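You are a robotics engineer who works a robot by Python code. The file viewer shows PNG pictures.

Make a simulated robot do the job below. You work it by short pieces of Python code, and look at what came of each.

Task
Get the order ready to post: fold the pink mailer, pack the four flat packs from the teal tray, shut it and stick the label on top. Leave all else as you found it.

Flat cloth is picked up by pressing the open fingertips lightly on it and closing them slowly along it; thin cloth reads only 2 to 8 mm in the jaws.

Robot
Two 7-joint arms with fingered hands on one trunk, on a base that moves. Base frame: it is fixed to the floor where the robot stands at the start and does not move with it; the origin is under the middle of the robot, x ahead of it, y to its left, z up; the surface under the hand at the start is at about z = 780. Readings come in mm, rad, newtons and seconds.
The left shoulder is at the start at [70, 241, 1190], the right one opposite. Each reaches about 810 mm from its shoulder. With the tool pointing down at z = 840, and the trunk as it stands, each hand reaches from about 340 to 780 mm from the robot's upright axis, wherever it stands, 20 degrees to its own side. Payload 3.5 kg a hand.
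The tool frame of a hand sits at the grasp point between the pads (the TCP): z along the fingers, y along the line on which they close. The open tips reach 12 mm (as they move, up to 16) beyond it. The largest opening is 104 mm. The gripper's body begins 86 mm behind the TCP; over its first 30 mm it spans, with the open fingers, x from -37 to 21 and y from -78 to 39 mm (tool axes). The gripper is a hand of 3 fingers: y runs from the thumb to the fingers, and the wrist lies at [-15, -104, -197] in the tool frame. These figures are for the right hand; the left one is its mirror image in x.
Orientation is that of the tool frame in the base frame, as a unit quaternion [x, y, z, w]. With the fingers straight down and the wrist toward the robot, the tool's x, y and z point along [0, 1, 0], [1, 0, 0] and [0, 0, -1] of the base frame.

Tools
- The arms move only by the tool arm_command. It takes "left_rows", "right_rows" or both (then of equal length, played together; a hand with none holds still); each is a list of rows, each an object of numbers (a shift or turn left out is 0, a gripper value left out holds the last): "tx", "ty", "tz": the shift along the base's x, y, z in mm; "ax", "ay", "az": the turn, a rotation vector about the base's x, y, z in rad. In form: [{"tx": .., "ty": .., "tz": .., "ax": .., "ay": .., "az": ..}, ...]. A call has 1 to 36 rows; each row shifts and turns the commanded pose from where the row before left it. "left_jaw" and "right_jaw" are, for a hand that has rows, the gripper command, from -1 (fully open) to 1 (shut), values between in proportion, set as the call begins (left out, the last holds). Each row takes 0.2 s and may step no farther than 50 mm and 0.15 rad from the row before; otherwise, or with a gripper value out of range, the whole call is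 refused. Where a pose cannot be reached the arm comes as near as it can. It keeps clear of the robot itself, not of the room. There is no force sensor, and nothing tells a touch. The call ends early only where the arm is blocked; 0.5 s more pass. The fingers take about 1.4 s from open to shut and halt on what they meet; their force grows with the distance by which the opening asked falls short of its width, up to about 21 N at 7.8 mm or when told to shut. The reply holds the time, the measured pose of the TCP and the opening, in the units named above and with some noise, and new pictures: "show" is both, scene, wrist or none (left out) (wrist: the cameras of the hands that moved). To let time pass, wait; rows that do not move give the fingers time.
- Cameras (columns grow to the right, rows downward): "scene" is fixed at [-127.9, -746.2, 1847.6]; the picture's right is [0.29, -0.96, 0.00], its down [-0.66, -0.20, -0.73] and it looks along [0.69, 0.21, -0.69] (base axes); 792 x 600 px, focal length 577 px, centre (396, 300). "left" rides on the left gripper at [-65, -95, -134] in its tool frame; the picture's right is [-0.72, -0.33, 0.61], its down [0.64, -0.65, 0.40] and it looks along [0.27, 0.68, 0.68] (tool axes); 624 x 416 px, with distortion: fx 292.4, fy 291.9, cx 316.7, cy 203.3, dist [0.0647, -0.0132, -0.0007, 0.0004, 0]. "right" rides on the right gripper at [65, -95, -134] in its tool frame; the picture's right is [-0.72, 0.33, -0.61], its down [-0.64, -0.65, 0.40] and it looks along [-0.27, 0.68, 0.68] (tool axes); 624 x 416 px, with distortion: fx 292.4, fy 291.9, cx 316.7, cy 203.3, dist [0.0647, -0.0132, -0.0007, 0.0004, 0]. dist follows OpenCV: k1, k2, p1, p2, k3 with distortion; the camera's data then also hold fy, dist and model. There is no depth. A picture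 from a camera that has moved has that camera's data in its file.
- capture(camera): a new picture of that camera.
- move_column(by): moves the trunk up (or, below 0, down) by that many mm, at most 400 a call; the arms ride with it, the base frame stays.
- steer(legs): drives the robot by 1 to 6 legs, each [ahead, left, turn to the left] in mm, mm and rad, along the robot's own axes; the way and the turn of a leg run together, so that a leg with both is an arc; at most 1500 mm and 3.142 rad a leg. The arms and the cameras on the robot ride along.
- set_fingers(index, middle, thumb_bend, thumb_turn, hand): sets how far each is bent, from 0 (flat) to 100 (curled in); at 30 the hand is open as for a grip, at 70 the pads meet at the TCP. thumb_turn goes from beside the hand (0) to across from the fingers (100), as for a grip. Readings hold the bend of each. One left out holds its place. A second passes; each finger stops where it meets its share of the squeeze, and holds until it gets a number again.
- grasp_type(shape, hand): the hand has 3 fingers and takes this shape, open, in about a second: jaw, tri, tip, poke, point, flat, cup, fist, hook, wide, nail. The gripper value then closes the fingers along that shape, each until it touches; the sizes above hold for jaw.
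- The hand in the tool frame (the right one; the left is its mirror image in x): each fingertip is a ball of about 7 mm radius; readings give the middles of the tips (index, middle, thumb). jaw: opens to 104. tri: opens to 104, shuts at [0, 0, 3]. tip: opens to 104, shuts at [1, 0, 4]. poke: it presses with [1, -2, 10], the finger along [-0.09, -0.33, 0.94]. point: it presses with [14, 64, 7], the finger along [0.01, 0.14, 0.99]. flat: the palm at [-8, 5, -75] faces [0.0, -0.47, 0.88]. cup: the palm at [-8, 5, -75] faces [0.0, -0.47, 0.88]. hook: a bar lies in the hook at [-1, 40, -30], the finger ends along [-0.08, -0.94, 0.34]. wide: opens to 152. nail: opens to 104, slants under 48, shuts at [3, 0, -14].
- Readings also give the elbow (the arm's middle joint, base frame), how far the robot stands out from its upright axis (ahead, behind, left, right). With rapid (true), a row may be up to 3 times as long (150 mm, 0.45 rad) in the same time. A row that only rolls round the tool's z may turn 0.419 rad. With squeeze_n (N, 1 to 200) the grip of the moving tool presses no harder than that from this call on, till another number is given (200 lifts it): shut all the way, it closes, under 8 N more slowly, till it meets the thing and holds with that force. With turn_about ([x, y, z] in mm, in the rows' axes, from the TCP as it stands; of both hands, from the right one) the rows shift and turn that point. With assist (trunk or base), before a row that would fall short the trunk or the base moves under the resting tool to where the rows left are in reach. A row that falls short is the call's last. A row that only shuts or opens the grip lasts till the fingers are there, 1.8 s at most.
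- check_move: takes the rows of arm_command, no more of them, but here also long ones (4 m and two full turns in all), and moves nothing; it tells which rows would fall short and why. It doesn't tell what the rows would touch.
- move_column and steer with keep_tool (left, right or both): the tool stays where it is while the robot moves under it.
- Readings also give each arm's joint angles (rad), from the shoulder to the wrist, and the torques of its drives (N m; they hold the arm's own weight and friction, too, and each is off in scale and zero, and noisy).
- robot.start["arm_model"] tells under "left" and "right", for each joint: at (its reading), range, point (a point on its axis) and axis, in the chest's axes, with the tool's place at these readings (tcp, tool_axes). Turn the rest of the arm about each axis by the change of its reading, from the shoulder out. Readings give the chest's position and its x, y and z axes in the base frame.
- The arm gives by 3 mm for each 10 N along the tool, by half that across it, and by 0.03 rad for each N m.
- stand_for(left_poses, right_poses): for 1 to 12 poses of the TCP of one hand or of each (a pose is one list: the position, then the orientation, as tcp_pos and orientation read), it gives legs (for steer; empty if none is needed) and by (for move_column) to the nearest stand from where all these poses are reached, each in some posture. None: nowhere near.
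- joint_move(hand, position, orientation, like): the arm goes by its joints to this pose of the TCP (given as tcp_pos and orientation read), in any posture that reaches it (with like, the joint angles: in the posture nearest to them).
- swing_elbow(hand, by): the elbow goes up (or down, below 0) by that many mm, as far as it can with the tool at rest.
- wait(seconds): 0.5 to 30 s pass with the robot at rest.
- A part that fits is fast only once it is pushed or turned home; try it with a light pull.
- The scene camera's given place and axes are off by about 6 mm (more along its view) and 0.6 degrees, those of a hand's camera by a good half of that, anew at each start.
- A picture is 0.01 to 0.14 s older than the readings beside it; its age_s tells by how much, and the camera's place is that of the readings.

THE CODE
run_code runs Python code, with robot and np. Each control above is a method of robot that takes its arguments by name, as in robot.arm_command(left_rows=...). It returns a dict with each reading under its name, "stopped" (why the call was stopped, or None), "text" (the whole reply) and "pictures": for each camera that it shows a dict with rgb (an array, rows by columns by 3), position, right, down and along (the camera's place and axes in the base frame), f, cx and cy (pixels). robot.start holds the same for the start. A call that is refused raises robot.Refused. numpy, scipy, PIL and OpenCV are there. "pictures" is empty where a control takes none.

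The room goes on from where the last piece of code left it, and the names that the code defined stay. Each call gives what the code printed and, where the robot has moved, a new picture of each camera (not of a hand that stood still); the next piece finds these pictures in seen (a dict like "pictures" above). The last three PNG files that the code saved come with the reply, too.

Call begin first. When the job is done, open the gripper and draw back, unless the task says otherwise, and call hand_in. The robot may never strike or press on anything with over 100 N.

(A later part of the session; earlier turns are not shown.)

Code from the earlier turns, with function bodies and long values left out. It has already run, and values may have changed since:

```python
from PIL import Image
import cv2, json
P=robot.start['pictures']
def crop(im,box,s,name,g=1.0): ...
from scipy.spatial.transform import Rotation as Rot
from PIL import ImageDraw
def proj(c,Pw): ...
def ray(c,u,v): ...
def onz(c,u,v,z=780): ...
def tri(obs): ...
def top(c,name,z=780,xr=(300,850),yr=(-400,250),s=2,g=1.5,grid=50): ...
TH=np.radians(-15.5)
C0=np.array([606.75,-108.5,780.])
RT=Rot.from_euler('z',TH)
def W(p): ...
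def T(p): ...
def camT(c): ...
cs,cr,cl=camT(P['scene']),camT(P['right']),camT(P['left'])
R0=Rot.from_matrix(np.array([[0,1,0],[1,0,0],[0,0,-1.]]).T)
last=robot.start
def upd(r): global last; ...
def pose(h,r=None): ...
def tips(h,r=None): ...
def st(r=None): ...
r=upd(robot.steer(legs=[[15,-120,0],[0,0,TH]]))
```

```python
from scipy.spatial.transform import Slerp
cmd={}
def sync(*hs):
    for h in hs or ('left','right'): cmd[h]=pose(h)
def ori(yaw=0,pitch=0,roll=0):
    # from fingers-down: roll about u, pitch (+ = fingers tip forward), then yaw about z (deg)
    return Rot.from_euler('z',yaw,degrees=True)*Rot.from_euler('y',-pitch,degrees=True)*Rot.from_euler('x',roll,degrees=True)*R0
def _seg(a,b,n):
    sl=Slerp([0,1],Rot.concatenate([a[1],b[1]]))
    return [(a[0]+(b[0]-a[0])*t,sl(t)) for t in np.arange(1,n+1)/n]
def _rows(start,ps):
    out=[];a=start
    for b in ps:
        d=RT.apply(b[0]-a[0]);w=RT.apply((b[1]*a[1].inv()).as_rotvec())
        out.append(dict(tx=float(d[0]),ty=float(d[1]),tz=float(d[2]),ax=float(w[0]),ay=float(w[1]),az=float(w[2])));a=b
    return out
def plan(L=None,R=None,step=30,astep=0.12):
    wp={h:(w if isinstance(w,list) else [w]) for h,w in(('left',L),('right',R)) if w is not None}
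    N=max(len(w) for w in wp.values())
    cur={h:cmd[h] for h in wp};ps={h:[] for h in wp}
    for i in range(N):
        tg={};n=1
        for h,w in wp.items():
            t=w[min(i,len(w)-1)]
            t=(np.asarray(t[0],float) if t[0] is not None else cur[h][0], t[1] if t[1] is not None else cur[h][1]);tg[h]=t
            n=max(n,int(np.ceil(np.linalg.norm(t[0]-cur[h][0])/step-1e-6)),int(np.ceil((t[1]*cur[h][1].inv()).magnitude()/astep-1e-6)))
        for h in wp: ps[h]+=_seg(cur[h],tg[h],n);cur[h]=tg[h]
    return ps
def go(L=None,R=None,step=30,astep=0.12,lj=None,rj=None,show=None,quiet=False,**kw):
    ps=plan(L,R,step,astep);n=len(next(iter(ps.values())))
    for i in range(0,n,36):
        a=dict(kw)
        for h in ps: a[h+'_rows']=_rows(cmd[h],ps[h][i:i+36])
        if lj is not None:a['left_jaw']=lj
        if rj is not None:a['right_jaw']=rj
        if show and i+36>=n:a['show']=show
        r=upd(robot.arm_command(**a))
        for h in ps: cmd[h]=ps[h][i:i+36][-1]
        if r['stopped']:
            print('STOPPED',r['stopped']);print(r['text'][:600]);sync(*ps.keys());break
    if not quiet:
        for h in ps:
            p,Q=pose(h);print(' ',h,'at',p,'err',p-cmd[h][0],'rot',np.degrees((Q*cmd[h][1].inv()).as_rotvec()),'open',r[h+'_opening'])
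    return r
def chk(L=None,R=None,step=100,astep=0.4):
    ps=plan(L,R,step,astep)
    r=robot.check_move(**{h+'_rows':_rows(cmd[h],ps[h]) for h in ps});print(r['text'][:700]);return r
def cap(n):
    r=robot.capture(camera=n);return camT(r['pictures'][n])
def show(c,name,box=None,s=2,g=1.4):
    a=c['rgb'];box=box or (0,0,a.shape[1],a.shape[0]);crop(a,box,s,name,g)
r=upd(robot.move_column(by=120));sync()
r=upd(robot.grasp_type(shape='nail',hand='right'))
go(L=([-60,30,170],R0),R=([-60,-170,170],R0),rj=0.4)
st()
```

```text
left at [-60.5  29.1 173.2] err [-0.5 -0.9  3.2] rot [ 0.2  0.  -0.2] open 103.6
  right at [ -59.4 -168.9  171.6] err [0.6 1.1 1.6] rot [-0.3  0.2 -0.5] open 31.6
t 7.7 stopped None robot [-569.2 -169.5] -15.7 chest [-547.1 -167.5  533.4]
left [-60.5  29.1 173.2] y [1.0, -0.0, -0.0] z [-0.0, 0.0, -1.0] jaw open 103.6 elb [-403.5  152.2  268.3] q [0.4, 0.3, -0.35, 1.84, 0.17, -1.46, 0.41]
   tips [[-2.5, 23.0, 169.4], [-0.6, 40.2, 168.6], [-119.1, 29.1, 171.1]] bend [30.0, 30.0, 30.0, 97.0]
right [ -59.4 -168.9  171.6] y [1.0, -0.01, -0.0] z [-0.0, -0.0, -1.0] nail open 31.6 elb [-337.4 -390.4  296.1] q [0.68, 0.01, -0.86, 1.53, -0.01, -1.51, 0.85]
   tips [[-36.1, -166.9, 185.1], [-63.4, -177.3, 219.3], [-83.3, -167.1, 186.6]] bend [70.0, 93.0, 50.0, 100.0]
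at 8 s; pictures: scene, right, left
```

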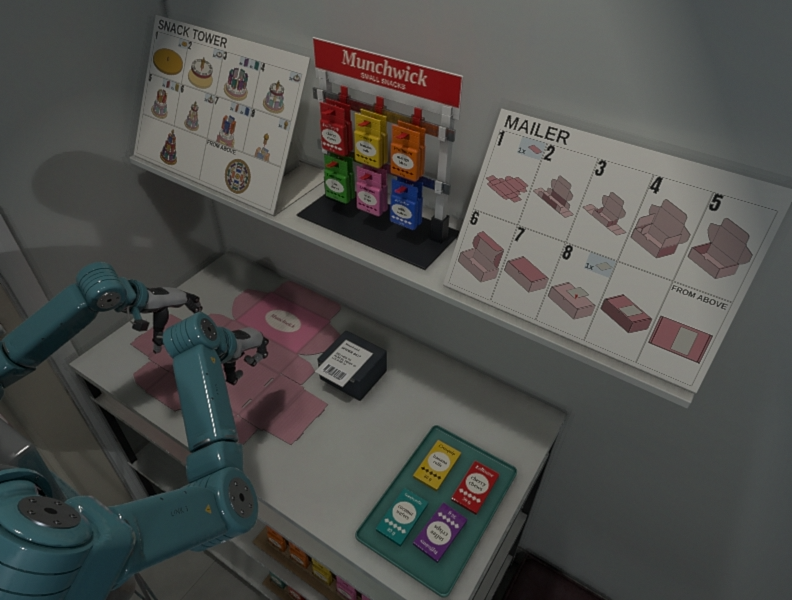

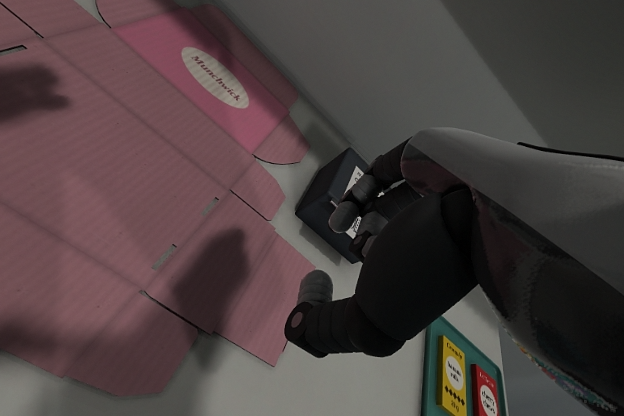

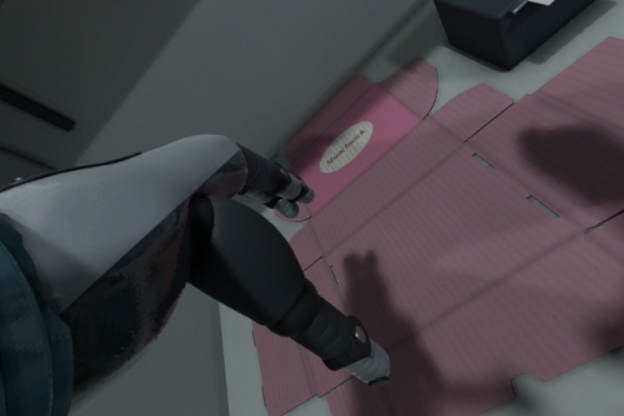

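```python
go(L=([-10,20,130],ori(yaw=-50)),R=([-40,-130,150],ori(roll=35)))
st()
c=cap('left');print(proj(c,tips('right')))
show(c,'a.png',s=2.4,g=1.7)
c=cap('right');show(c,'b.png',box=(200,100,460,400),s=4,g=2.2)
```

```text
left at [ -8.8  20.7 131.9] err [1.2 0.7 1.9] rot [ 0.   0.  -0.4] open 103.6
  right at [ -41.1 -128.5  150.4] err [-1.1  1.5  0.4] rot [0.1 0.2 0.2] open 31.6
t 9.8 stopped None robot [-569.1 -169.4] -15.7 chest [-547.2 -167.2  533.7]
left [ -8.8  20.7 131.9] y [0.64, -0.77, 0.0] z [0.0, 0.0, -1.0] jaw open 103.6 elb [-336.6  173.3  316.2] q [0.69, 0.38, -0.46, 1.24, 0.94, -1.17, -0.65]
   tips [[23.6, -27.7, 128.1], [38.1, -18.2, 127.3], [-46.3, 65.7, 129.8]] bend [30.0, 30.0, 30.0, 97.0]
right [ -41.1 -128.5  150.4] y [1.0, 0.0, -0.0] z [-0.0, 0.58, -0.82] nail open 31.6 elb [-366.5 -419.3  277.4] q [0.55, 0.1, -0.7, 1.45, 0.37, -0.91, 0.9]
   tips [[-17.9, -134.4, 162.7], [-45.0, -163.0, 184.3], [-64.3, -136.0, 163.8]] bend [70.0, 93.0, 50.0, 100.0]
[[354.3  25.7]
 [382.7 -63. ]
 [423.5 -18.1]]
at 10 s; pictures: scene, right, left, a.png, b.png
```

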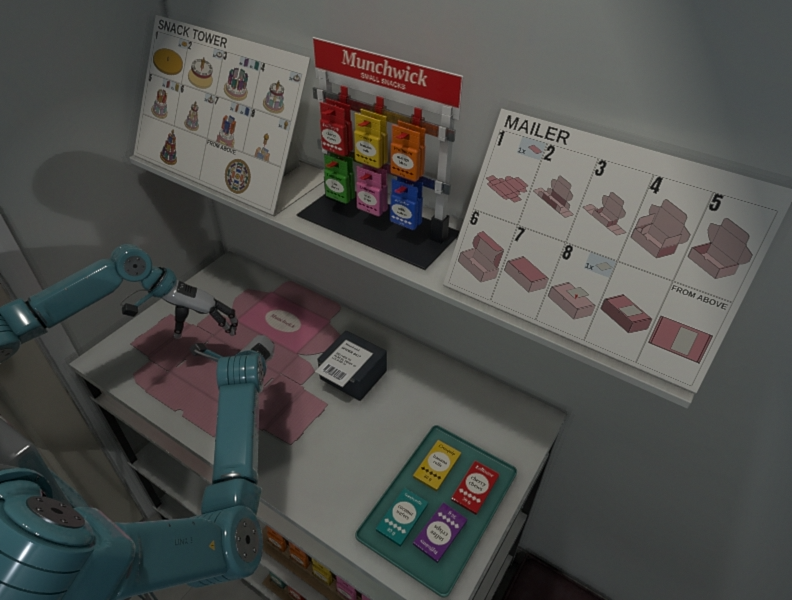

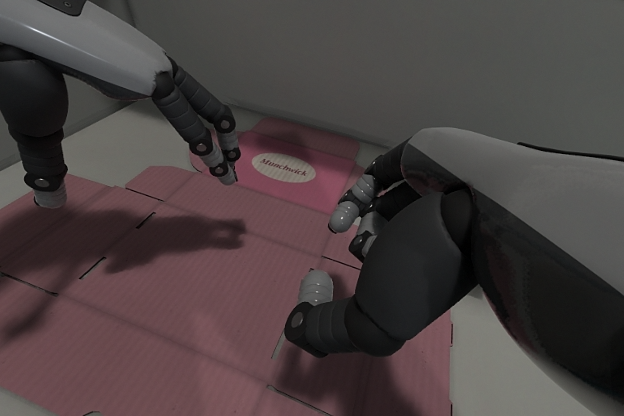

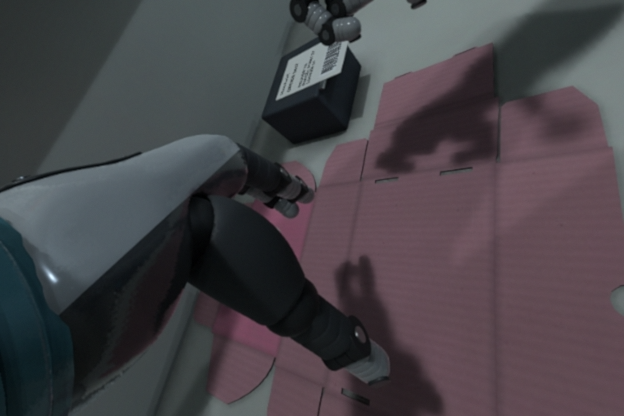

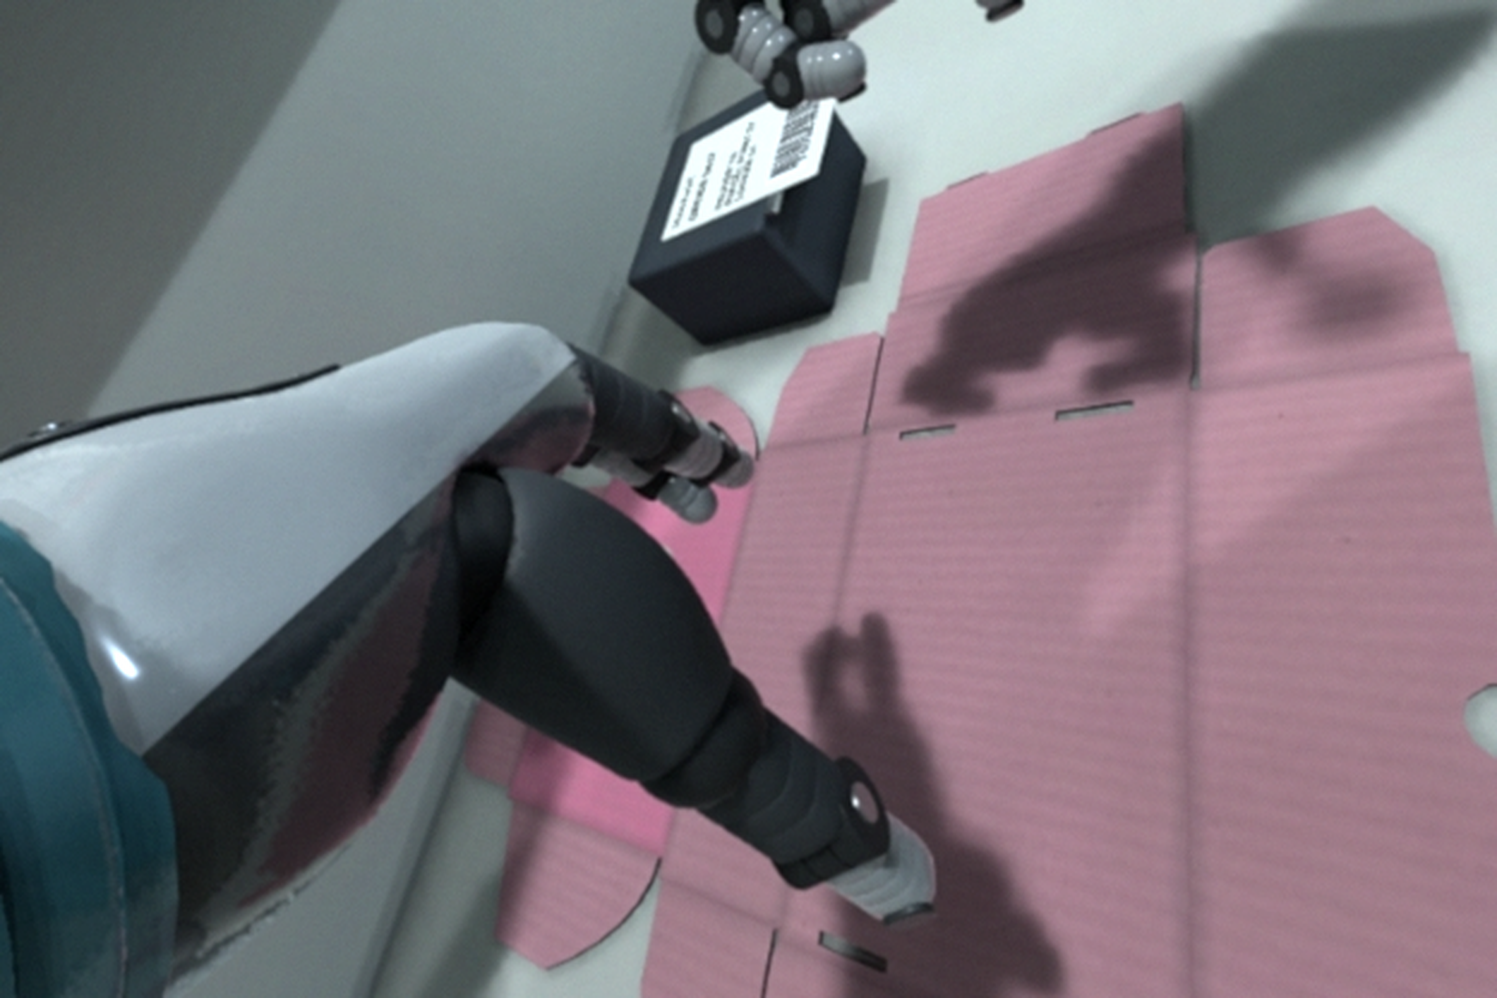

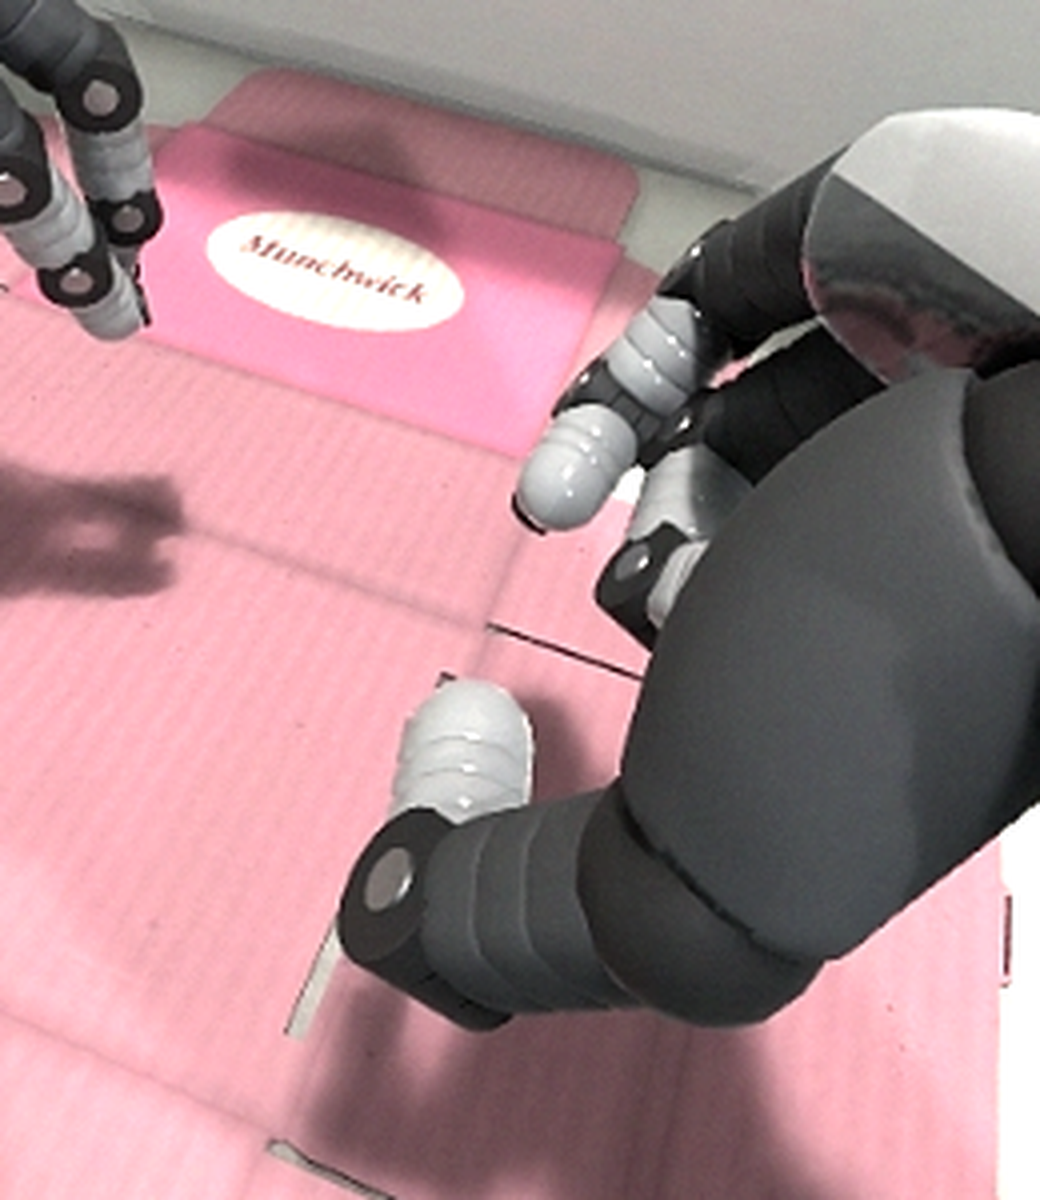

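```python
go(R=([-70,-70,110],ori(roll=45)))
c=cap('left');uv=proj(c,tips('right'));print(uv,last['right_fingertips'])
def plane_view(c,o,ex,ey,w,h,s,name,g=1.6,marks=(),grid=10):
    o,ex,ey=map(np.asarray,(o,ex,ey))
    a=(np.arange(int(w*s))/s-w/2);b=(np.arange(int(h*s))/s-h/2)
    A,B=np.meshgrid(a,b)
    uv=proj(c,o+A[...,None]*ex+B[...,None]*ey).astype(np.float32)
    im=cv2.remap(np.asarray(c['rgb']),uv[...,0],uv[...,1],cv2.INTER_CUBIC)
    I=Image.fromarray(np.clip(im*float(g),0,255).astype(np.uint8));D=ImageDraw.Draw(I,'RGBA')
    if grid:
        for x in range(-int(w/2/grid)*grid,int(w/2)+1,grid):
            D.line([((x+w/2)*s,0),((x+w/2)*s,h*s)],fill=(0,255,255,60));D.text(((x+w/2)*s+2,2),str(x),fill=(255,255,0))
        for y in range(-int(h/2/grid)*grid,int(h/2)+1,grid):
            D.line([(0,(y+h/2)*s),(w*s,(y+h/2)*s)],fill=(0,255,255,60));D.text((2,(y+h/2)*s),str(y),fill=(255,255,0))
    for m in marks:
        x=((m-o)@ex+w/2)*s;y=((m-o)@ey+h/2)*s;D.ellipse([x-7*s,y-7*s,x+7*s,y+7*s],outline=(255,0,0))
    I.save(name)
p,Q=pose('right');M=Q.as_matrix()
plane_view(c,p+2*M[:,0],-M[:,1],M[:,2],140,120,9,'a.png',marks=tips('right'))
```

```text
right at [-68.8 -67.8 110.8] err [1.2 2.2 0.8] rot [-0.1  0.3  0.4] open 31.6
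[[409.1 123.9]
 [450.   49. ]
 [495.7  97. ]] [[2.2, 23.2, -13.6], [-8.7, -4.1, -47.6], [2.1, -24.0, -15.1]]
at 11 s; pictures: scene, right, a.png
```

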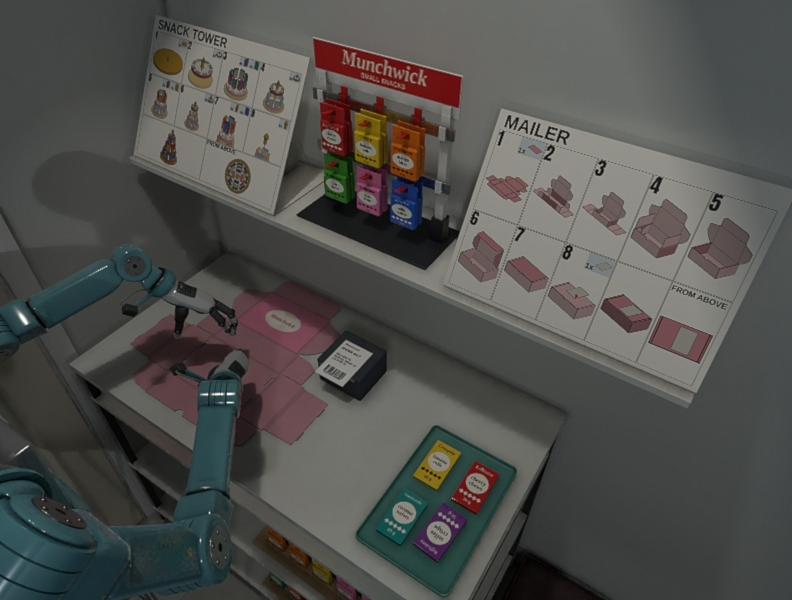

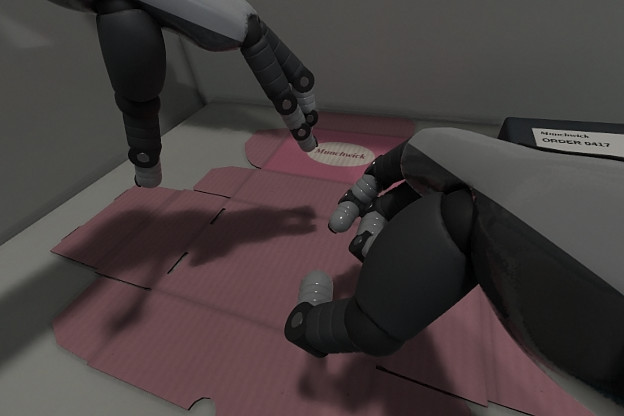

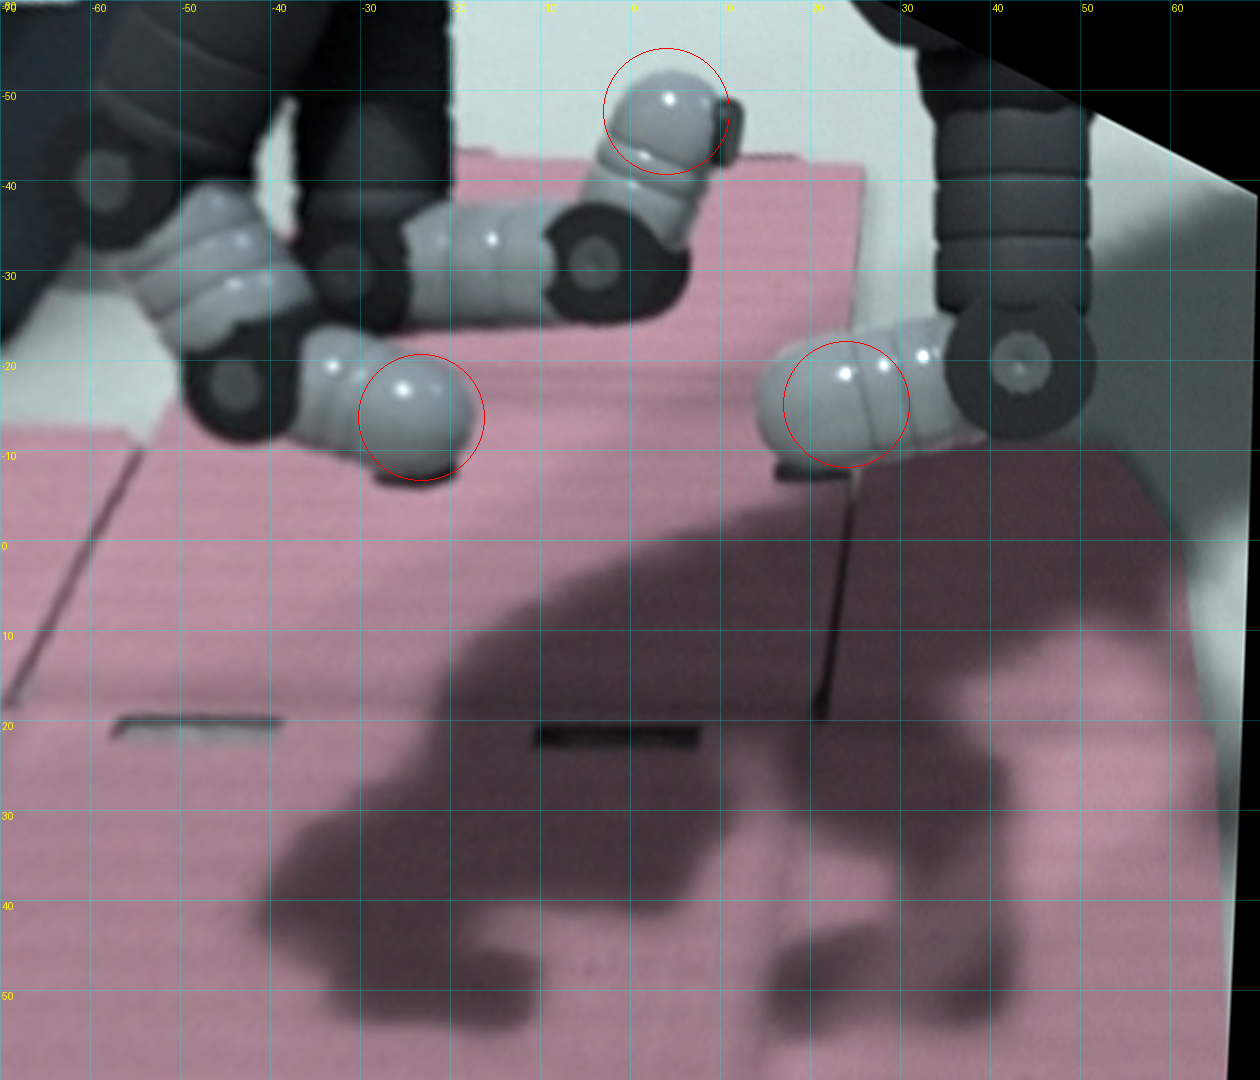

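```python
go(R=([-130,-110,90],ori(yaw=10)))
go(L=([10,60,40],ori(yaw=-55)),lj=0.2)
for z in (24,20,17,15,13,11,9):
    r=go(L=([10,60,z],None),quiet=True)
    print(z,pose('left')[0],tips('left')[:,2],r['left_bend'],r['left_joint torques'])
```

```text
right at [-129.  -109.5   90.5] err [1.  0.5 0.5] rot [ 0.1 -0.1 -0.3] open 31.6
  left at [11.4 58.2 42.4] err [ 1.4 -1.8  2.4] rot [-0.1 -0.  -0.2] open 45.3
24 [10.  58.7 26.2] [22.1 21.9 24.3] [54.0, 54.0, 53.0, 100.0] [13.74, 0.25, 1.24, 5.61, 0.35, 0.08, 0.12]
20 [ 9.6 57.8 23.7] [19.5 19.3 21.9] [54.0, 54.0, 53.0, 100.0] [14.21, 0.32, 1.78, 5.05, 0.49, 0.11, 0.05]
17 [ 9.7 57.8 23.9] [19.8 19.6 22. ] [54.0, 54.0, 53.0, 100.0] [13.33, 0.6, 1.63, 5.62, 0.47, 0.07, 0.04]
15 [ 7.6 58.7 22.1] [17.9 17.7 20.3] [54.0, 54.0, 53.0, 100.0] [13.76, 0.32, 1.56, 5.1, 0.43, -0.02, 0.05]
13 [ 8.6 57.8 20. ] [15.9 15.7 18.1] [54.0, 54.0, 53.0, 100.0] [13.65, 0.2, 0.91, 5.52, 0.44, 0.05, 0.13]
11 [ 8.4 57.8 19.9] [15.8 15.6 18. ] [54.0, 54.0, 53.0, 100.0] [14.02, 0.43, 1.12, 5.31, 0.43, 0.03, 0.09]
9 [ 4.9 57.4 16.2] [12.1 11.9 14.3] [54.0, 54.0, 53.0, 100.0] [13.57, 0.69, 2.0, 4.96, 0.38, 0.02, 0.04]
at 19 s; pictures: scene, right, left
```

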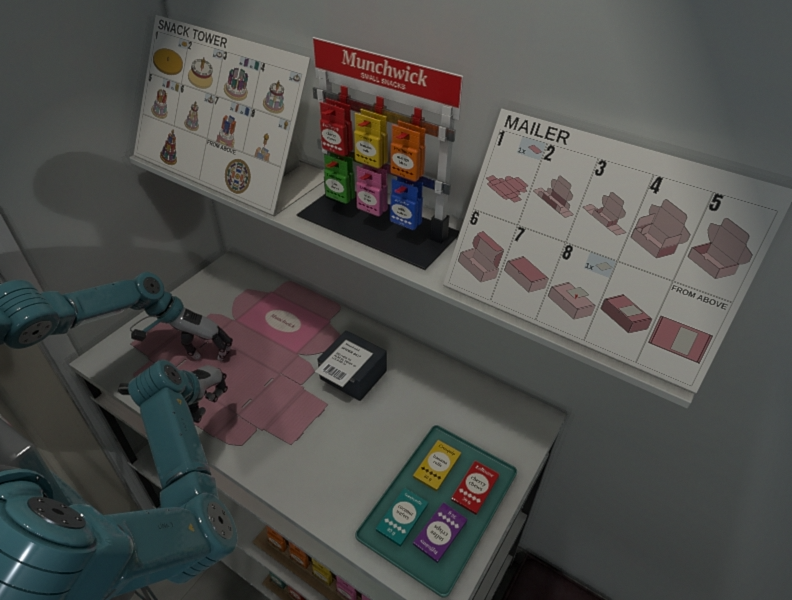

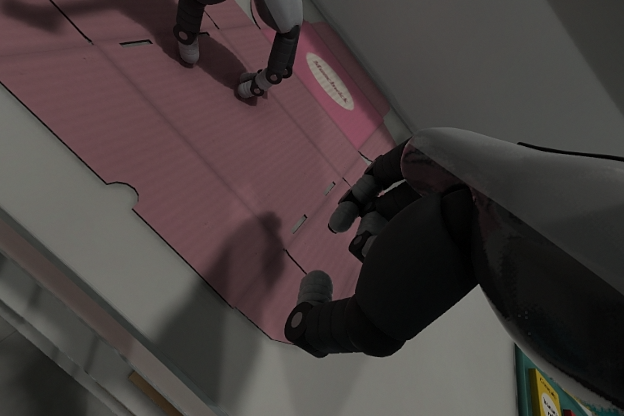

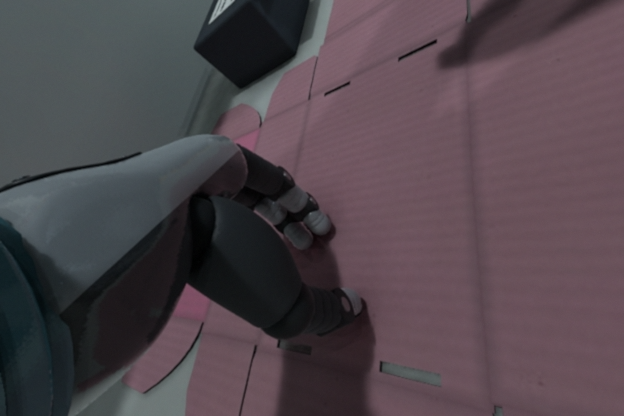

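```python
print(last['text'])
for i in range(3):
    r=upd(robot.wait(seconds=0.5));print('wait',pose('left')[0],pose('right')[0])
for dz in (0,0,-2,-2,-2,-2,-2,0,10,0,-10,0,10):
    r=upd(robot.arm_command(right_rows=[dict(tz=dz)]));print(dz,r['time_s'],pose('right')[0],pose('left')[0],r['chest position'])
```

```text
time_s: 18.7
left_tcp_pos: [626.8, -54.5, 796.2]
left_orientation: [0.986, 0.17, 0.0, 0.001]
left_opening: 41.6
left_shape: jaw
left_bend: [54.0, 54.0, 53.0, 100.0]
left_fingertips: [[-5.8, 27.7, 4.2], [11.4, 28.3, 4.4], [0.4, -27.8, 1.8]]
left_joint angles: [0.93, 0.19, -0.387, 0.269, 1.187, -0.906, -1.443]
left_joint torques: [13.57, 0.69, 2.0, 4.96, 0.38, 0.02, 0.04]
left_elbow: [368.8, 77.5, 1138.8]
right_tcp_pos: [452.4, -179.4, 871.0]
right_orientation: [0.742, 0.67, 0.001, -0.001]
right_opening: 31.6
right_shape: nail
right_bend: [70.0, 93.0, 50.0, 100.0]
right_fingertips: [[2.2, 23.2, -13.6], [-8.7, -4.1, -47.6], [2.1, -24.0, -15.1]]
right_joint angles: [0.541, -0.014, -1.049, 1.478, -0.091, -1.319, 0.916]
right_joint torques: [8.96, -4.52, 2.33, 4.35, -0.4, 0.4, -0.05]
right_elbow: [143.7, -375.1, 1048.0]
left joints allow a turn about the tool's z of: [0.0, -2.094]
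trunk travel left (down, up): [-406.0, 348.0]
robot x, y, heading: [13.1, -119.7, -0.274]
stands out: [626.0, 240.0, 382.0, 303.0]
chest position: [34.8, -123.6, 1311.2]
chest axes: [[0.9605, -0.272, -0.059], [0.2724, 0.9622, 0.0001], [0.0567, -0.0162, 0.9983]]
wait [ 4.8 57.5 16.2] [-129.8 -109.5   91. ]
wait [ 4.8 57.5 16.2] [-129.8 -109.5   91. ]
wait [ 4.8 57.4 16.2] [-129.8 -109.5   91. ]
0 20.4 [-129.8 -109.5   91. ] [ 4.8 57.5 16.2] [34.8, -123.4, 1311.2]
0 20.7 [-129.8 -109.5   91. ] [ 4.8 57.5 16.2] [34.8, -123.4, 1311.2]
-2 21.2 [-128.8 -108.4   88.1] [ 4.8 57.4 16.2] [34.8, -123.4, 1311.2]
-2 21.7 [-128.8 -107.9   86.7] [ 4.8 57.5 16.2] [34.8, -123.4, 1311.2]
-2 22.2 [-130.2 -108.7   83.5] [ 4.8 57.5 16.2] [34.8, -123.4, 1311.2]
-2 22.8 [-129.7 -108.8   82.5] [ 4.8 57.5 16.2] [34.7, -123.4, 1311.2]
-2 23.2 [-128.8 -109.5   80.4] [ 4.8 57.5 16.2] [34.8, -123.4, 1311.2]
0 23.5 [-128.8 -109.4   80.4] [ 4.8 57.5 16.2] [34.7, -123.4, 1311.2]
10 24.1 [-130.3 -109.6   90.9] [ 4.8 57.4 16.3] [34.7, -123.4, 1311.2]
0 24.4 [-130.2 -109.5   90.7] [ 4.8 57.5 16.2] [34.8, -123.4, 1311.2]
-10 25.2 [-130.2 -109.7   81.4] [ 4.8 57.5 16.3] [34.7, -123.4, 1311.2]
0 25.4 [-129.9 -109.6   81.7] [ 4.8 57.5 16.2] [34.8, -123.4, 1311.2]
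10 26.0 [-129.3 -109.8   90.4] [ 4.8 57.5 16.3] [34.7, -123.4, 1311.2]
at 26 s; pictures: scene
```

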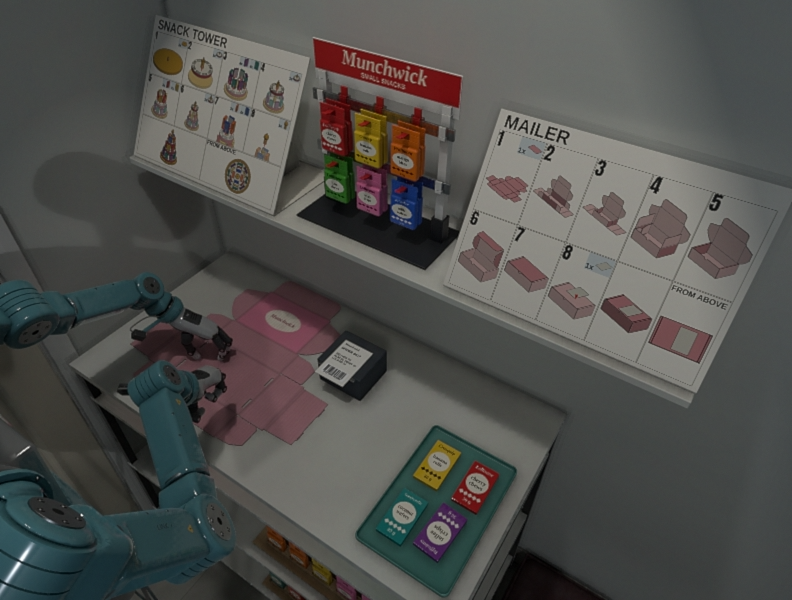

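```python
cmd['right']=(cmd['right'][0],cmd['right'][1])
go(L=([-20,60,160],None),R=([-150,-130,190],None))
r=upd(robot.move_column(by=-80));r=upd(robot.steer(legs=[[40,0,0]]));sync();st()
print([l for l in r['text'].split('\n') if 'stands' in l])
def reach(h,p,Q):
    ch=T(last['chest position']);A=RT.inv().apply(np.array(last['chest axes']))
    s=1 if h=='left' else -1
    sh=ch+20*A[0]+s*240.5*A[1]
    w=np.asarray(p,float)+Q.apply([15*s,-104,-197]);return round(float(np.linalg.norm(w-sh))),w
print(reach('left',[10,60,13],ori(yaw=-55)))
go(L=([10,60,30],ori(yaw=-55)),R=([-130,-110,90],ori(yaw=10)))
for z in (20,16,13,11,9):
    r=go(L=([10,60,z],None),quiet=True)
    print(z,pose('left')[0],tips('left')[:,2],r['left_bend'],r['left_joint torques'])
```

```text
left at [-22.6  57.1 169.9] err [-2.6 -2.9  9.9] rot [-0.1 -0.2  0.2] open 41.6
  right at [-150.6 -129.3  190.5] err [-0.6  0.7  0.5] rot [ 0.1  0.1 -0.3] open 31.6
t 30.6 stopped None robot [-526.5 -165.8] -15.7 chest [-489.  -167.5  451.9]
left [15.5 57.6 89.3] y [0.57, -0.82, 0.0] z [0.0, -0.0, -1.0] jaw open 41.6 elb [-300.2  216.9  244.5] q [0.69, 0.54, -0.42, 1.44, 1.08, -1.29, -0.67]
   tips [[26.7, 31.6, 85.2], [41.1, 41.0, 85.0], [-0.1, 80.6, 87.4]] bend [54.0, 54.0, 53.0, 100.0]
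right [-111.6 -127.6  111.6] y [0.99, 0.17, -0.01] z [-0.01, -0.0, -1.0] nail open 31.6 elb [-316.5 -392.   190.7] q [0.6, 0.02, -1.0, 1.89, -0.05, -1.71, 0.85]
   tips [[-89.1, -121.4, 125.1], [-113.9, -136.8, 159.2], [-135.5, -129.6, 126.8]] bend [70.0, 93.0, 50.0, 100.0]
['stands out: [597.0, 240.0, 456.0, 306.0]']
(499, array([-37.4, 153.8, 210. ]))
  left at [11.5 58.5 28.6] err [ 1.5 -1.5 -1.4] rot [-0.1 -0.   0.1] open 41.6
  right at [-127.7 -111.3   89.3] err [ 2.3 -1.3 -0.7] rot [ 0.1  0.2 -0.3] open 31.6
20 [12.6 58.3 19.4] [15.3 15.1 17.5] [54.0, 54.0, 53.0, 100.0] [10.18, 2.26, 4.75, 5.59, 0.33, 0.44, 0.04]
16 [11.8 58.7 14.5] [10.4 10.2 12.6] [54.0, 54.0, 53.0, 100.0] [10.43, 2.34, 4.86, 5.39, 0.44, 0.43, 0.07]
13 [12.  58.4 14.1] [10.8  9.8 12.2] [55.0, 54.0, 53.0, 100.0] [7.95, 1.87, 3.41, 4.52, 0.12, 0.09, 0.02]
11 [12.2 58.3 14.4] [10.4 10.  11. ] [54.0, 54.0, 55.0, 100.0] [6.68, 2.1, 1.66, 2.42, -0.22, 0.08, 0.02]
9 [13.4 57.1 14.7] [10.1 10.3 11.5] [54.0, 54.0, 54.0, 100.0] [6.0, 2.53, 1.74, 0.77, -0.61, 0.24, -0.18]
at 34 s; pictures: scene, left
```

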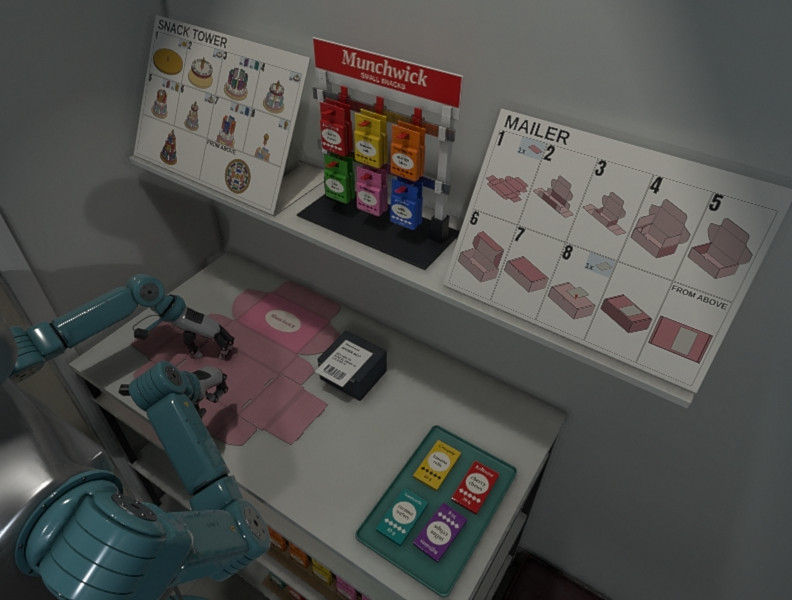

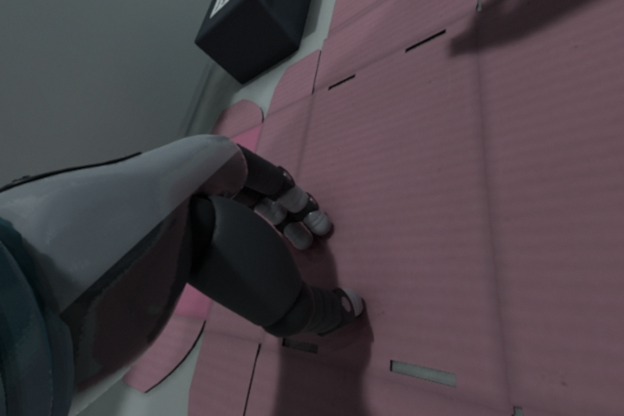

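```python
go(L=([10,60,11],None))
r=upd(robot.set_fingers(index=93,hand='right'));sync('right')
def tcp_for(h,tip_i,pt,Q):
    return np.asarray(pt,float)-Q.apply(np.array(last[h+'_fingertips'][tip_i]))
Qn=ori(yaw=0,pitch=-10)
go(R=(tcp_for('right',2,[-160,-50,25],Qn),Qn))
for z in (14,11,9,7):
    r=go(R=(tcp_for('right',2,[-160,-50,z],Qn),Qn),quiet=True)
    print(z,pose('right')[0]-cmd['right'][0],tips('right')[2],r['right_bend'],r['right_joint torques'])
c=cap('right');top(c,'a.png',z=2,xr=(-200,0),yr=(-150,100),s=4,g=1.8,grid=20)
```

```text
left at [13.2 57.1 14.7] err [ 3.2 -2.9  3.7] rot [ 0.  -0.1  0.2] open 42.6
  right at [-138.9  -51.7    4.1] err [ 0.1  0.4 -1.9] rot [-0.2 -0.   0.3] open 16.6
14 [ 0.7 -0.5 -3. ] [-159.4  -50.6   11. ] [93.0, 93.0, 50.0, 100.0] [8.4, -5.45, 3.58, 4.17, -0.33, 0.23, -0.04]
11 [-0.1 -0.4 -0.2] [-160.2  -50.5   10.8] [93.0, 93.0, 50.0, 100.0] [9.1, -5.22, 3.09, 3.53, -0.33, 0.27, -0.01]
9 [ 0.1 -0.2 -0.8] [-160.   -50.4    8.1] [93.0, 93.0, 50.0, 100.0] [9.4, -5.01, 3.7, 3.94, -0.34, 0.11, -0.07]
7 [-0.1  0.5  1. ] [-159.8  -50.3    7.9] [93.0, 93.0, 50.0, 100.0] [9.04, -4.74, 3.47, 2.8, -0.39, 0.28, -0.04]
at 40 s; pictures: scene, right, a.png
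```

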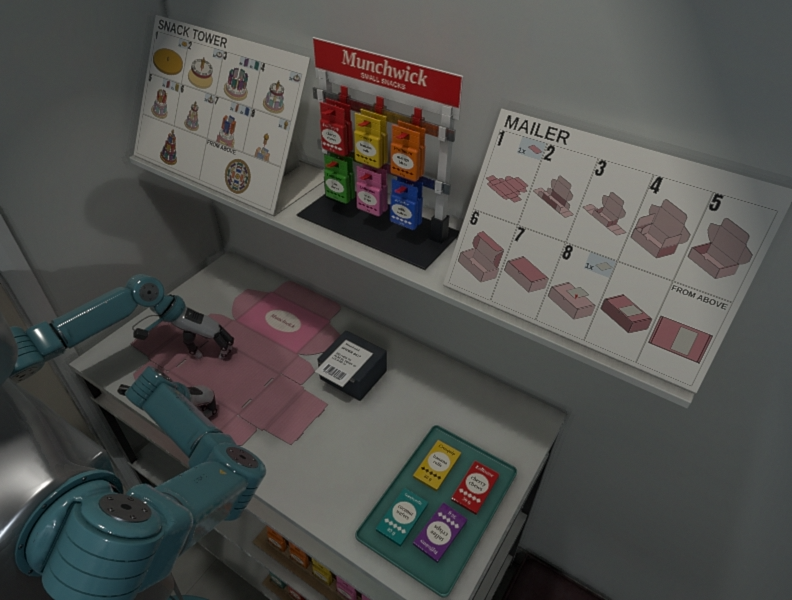

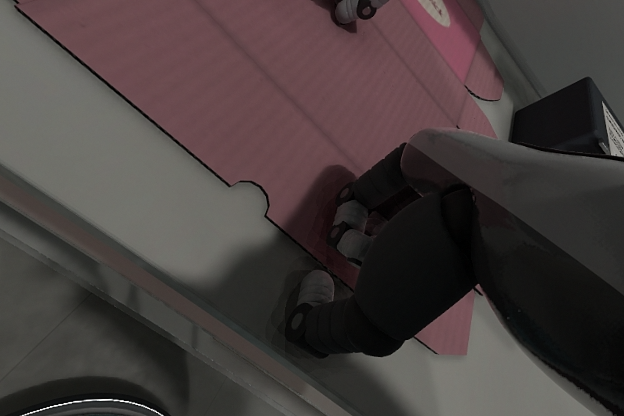

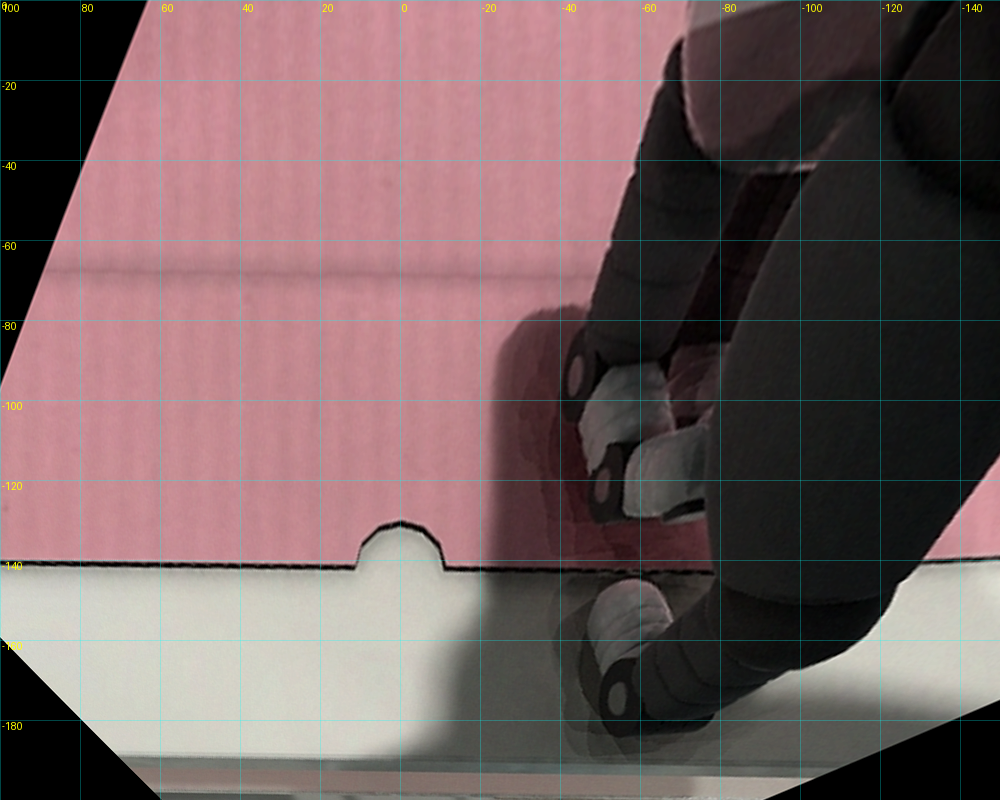

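```python
TP=np.array([2.1,-24.0,-15.1])
def rt(pt,Q): return (np.asarray(pt,float)-Q.apply(TP),Q)
for u in (-152,-148,-145,-142):
    r=go(R=rt([u,-50,6.5],Qn),quiet=True,step=3)
    print(u,pose('right')[0]-cmd['right'][0],tips('right')[2],r['right_bend'],r['right_joint torques'],pose('left')[0])
c=cap('right');show(c,'a.png',box=(200,150,440,380),s=4,g=2.5)
c=cap('left');show(c,'b.png',s=2,g=1.5)
```

```text
-152 [-1.1  0.6  1.2] [-153.1  -49.3    7.8] [93.0, 93.0, 50.0, 100.0] [9.42, -3.44, 3.63, 1.88, -0.5, 0.11, -0.07] [12.4 58.7 14.8]
-148 [-1.4  1.1  2.1] [-149.4  -48.8    8.7] [93.0, 93.0, 50.0, 100.0] [9.84, -3.41, 3.4, 1.93, -0.95, 0.19, 0.0] [12.5 58.6 14.6]
-145 [-3.6  1.3  1.9] [-150.1  -50.2    8.6] [93.0, 93.0, 50.0, 100.0] [9.41, -2.64, 3.66, 1.42, -1.24, 0.4, 0.04] [10.6 59.3 15.6]
-142 [-2.2  0.6  2.1] [-145.6  -51.     8.8] [93.0, 93.0, 50.0, 100.0] [9.96, -2.42, 3.63, 1.76, -1.25, 0.43, 0.09] [11.6 59.7 15.5]
at 43 s; pictures: scene, right, a.png, b.png
```

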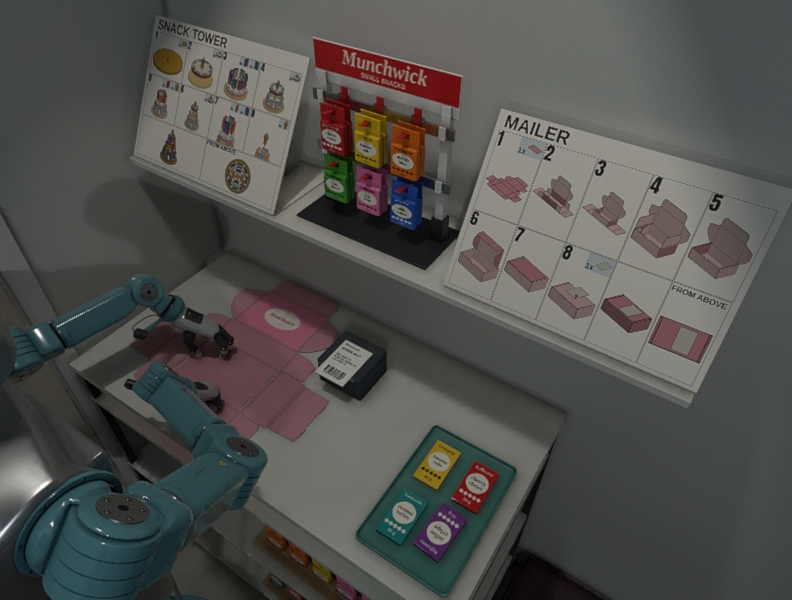

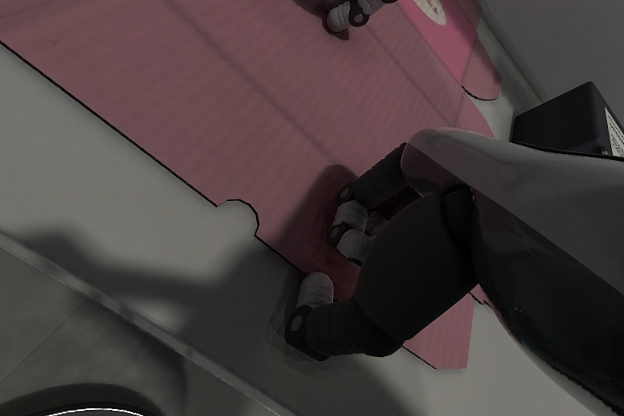

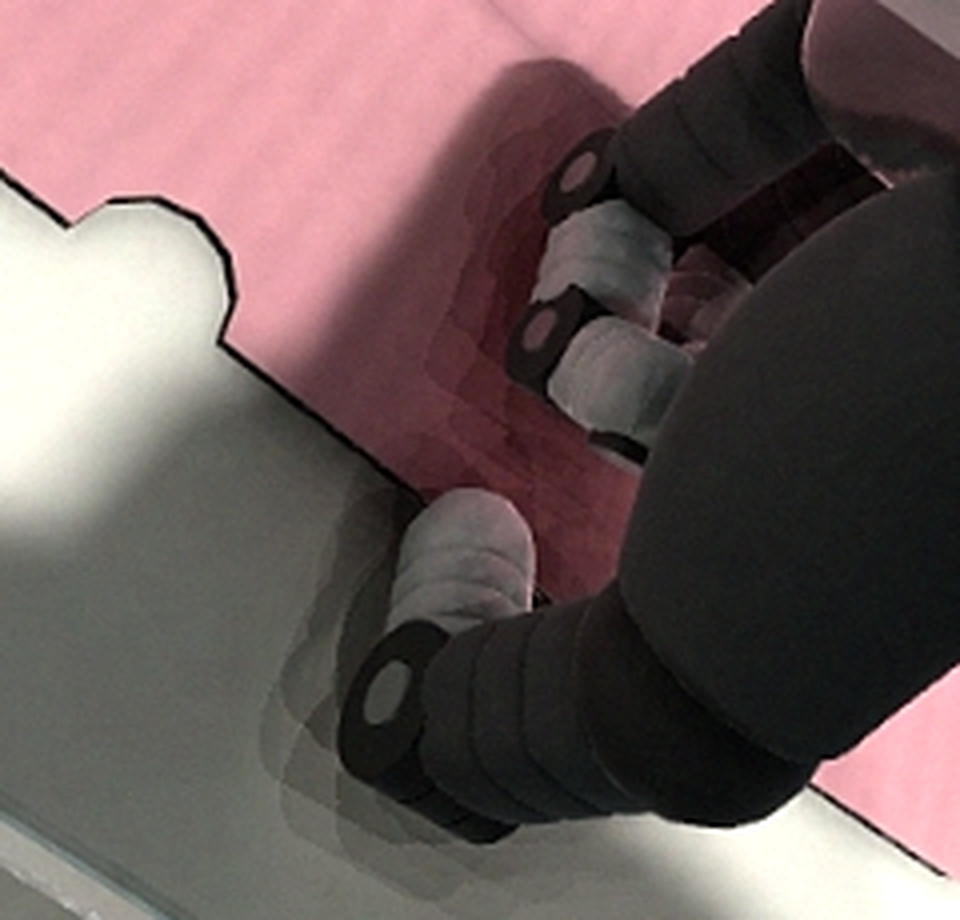

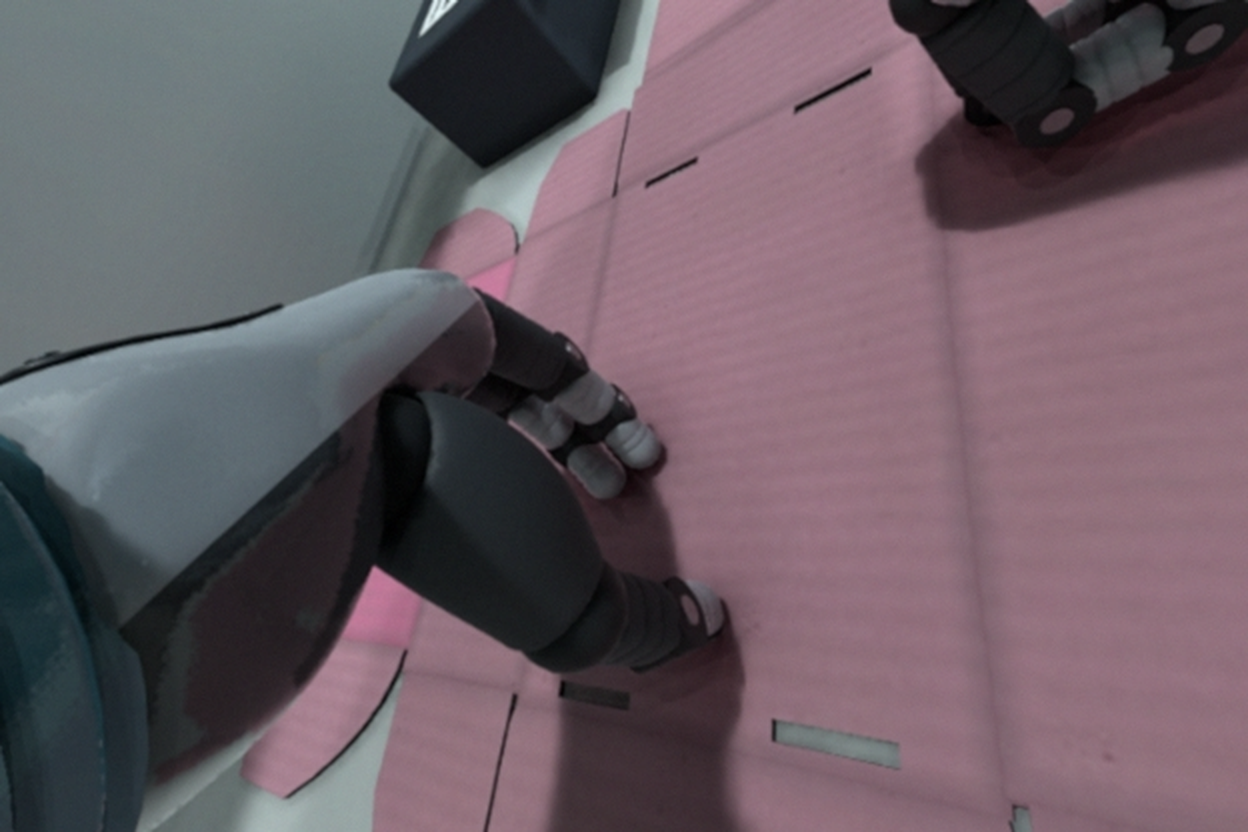

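```python
go(R=[rt([-142,-50,10],Qn),rt([-141.5,-50,15],Qn),rt([-140.5,-50,20],Qn),rt([-139,-50,26],Qn)],step=3)
print(tips('right')[2],last['right_joint torques'])
c=cap('right');top(c,'a.png',z=2,xr=(-200,100),yr=(-150,150),s=3,g=1.8,grid=20)
c=cap('left');show(c,'b.png',s=2,g=1.5)
```

```text
right at [-120.4  -51.7    5.7] err [-2.4  0.4 -1.3] rot [-0.  -0.2  0. ] open 17.3
[-141.6  -49.1   24.1] [9.71, -4.81, 4.3, 2.76, -0.42, 0.15, -0.08]
at 45 s; pictures: scene, right, a.png, b.png
```

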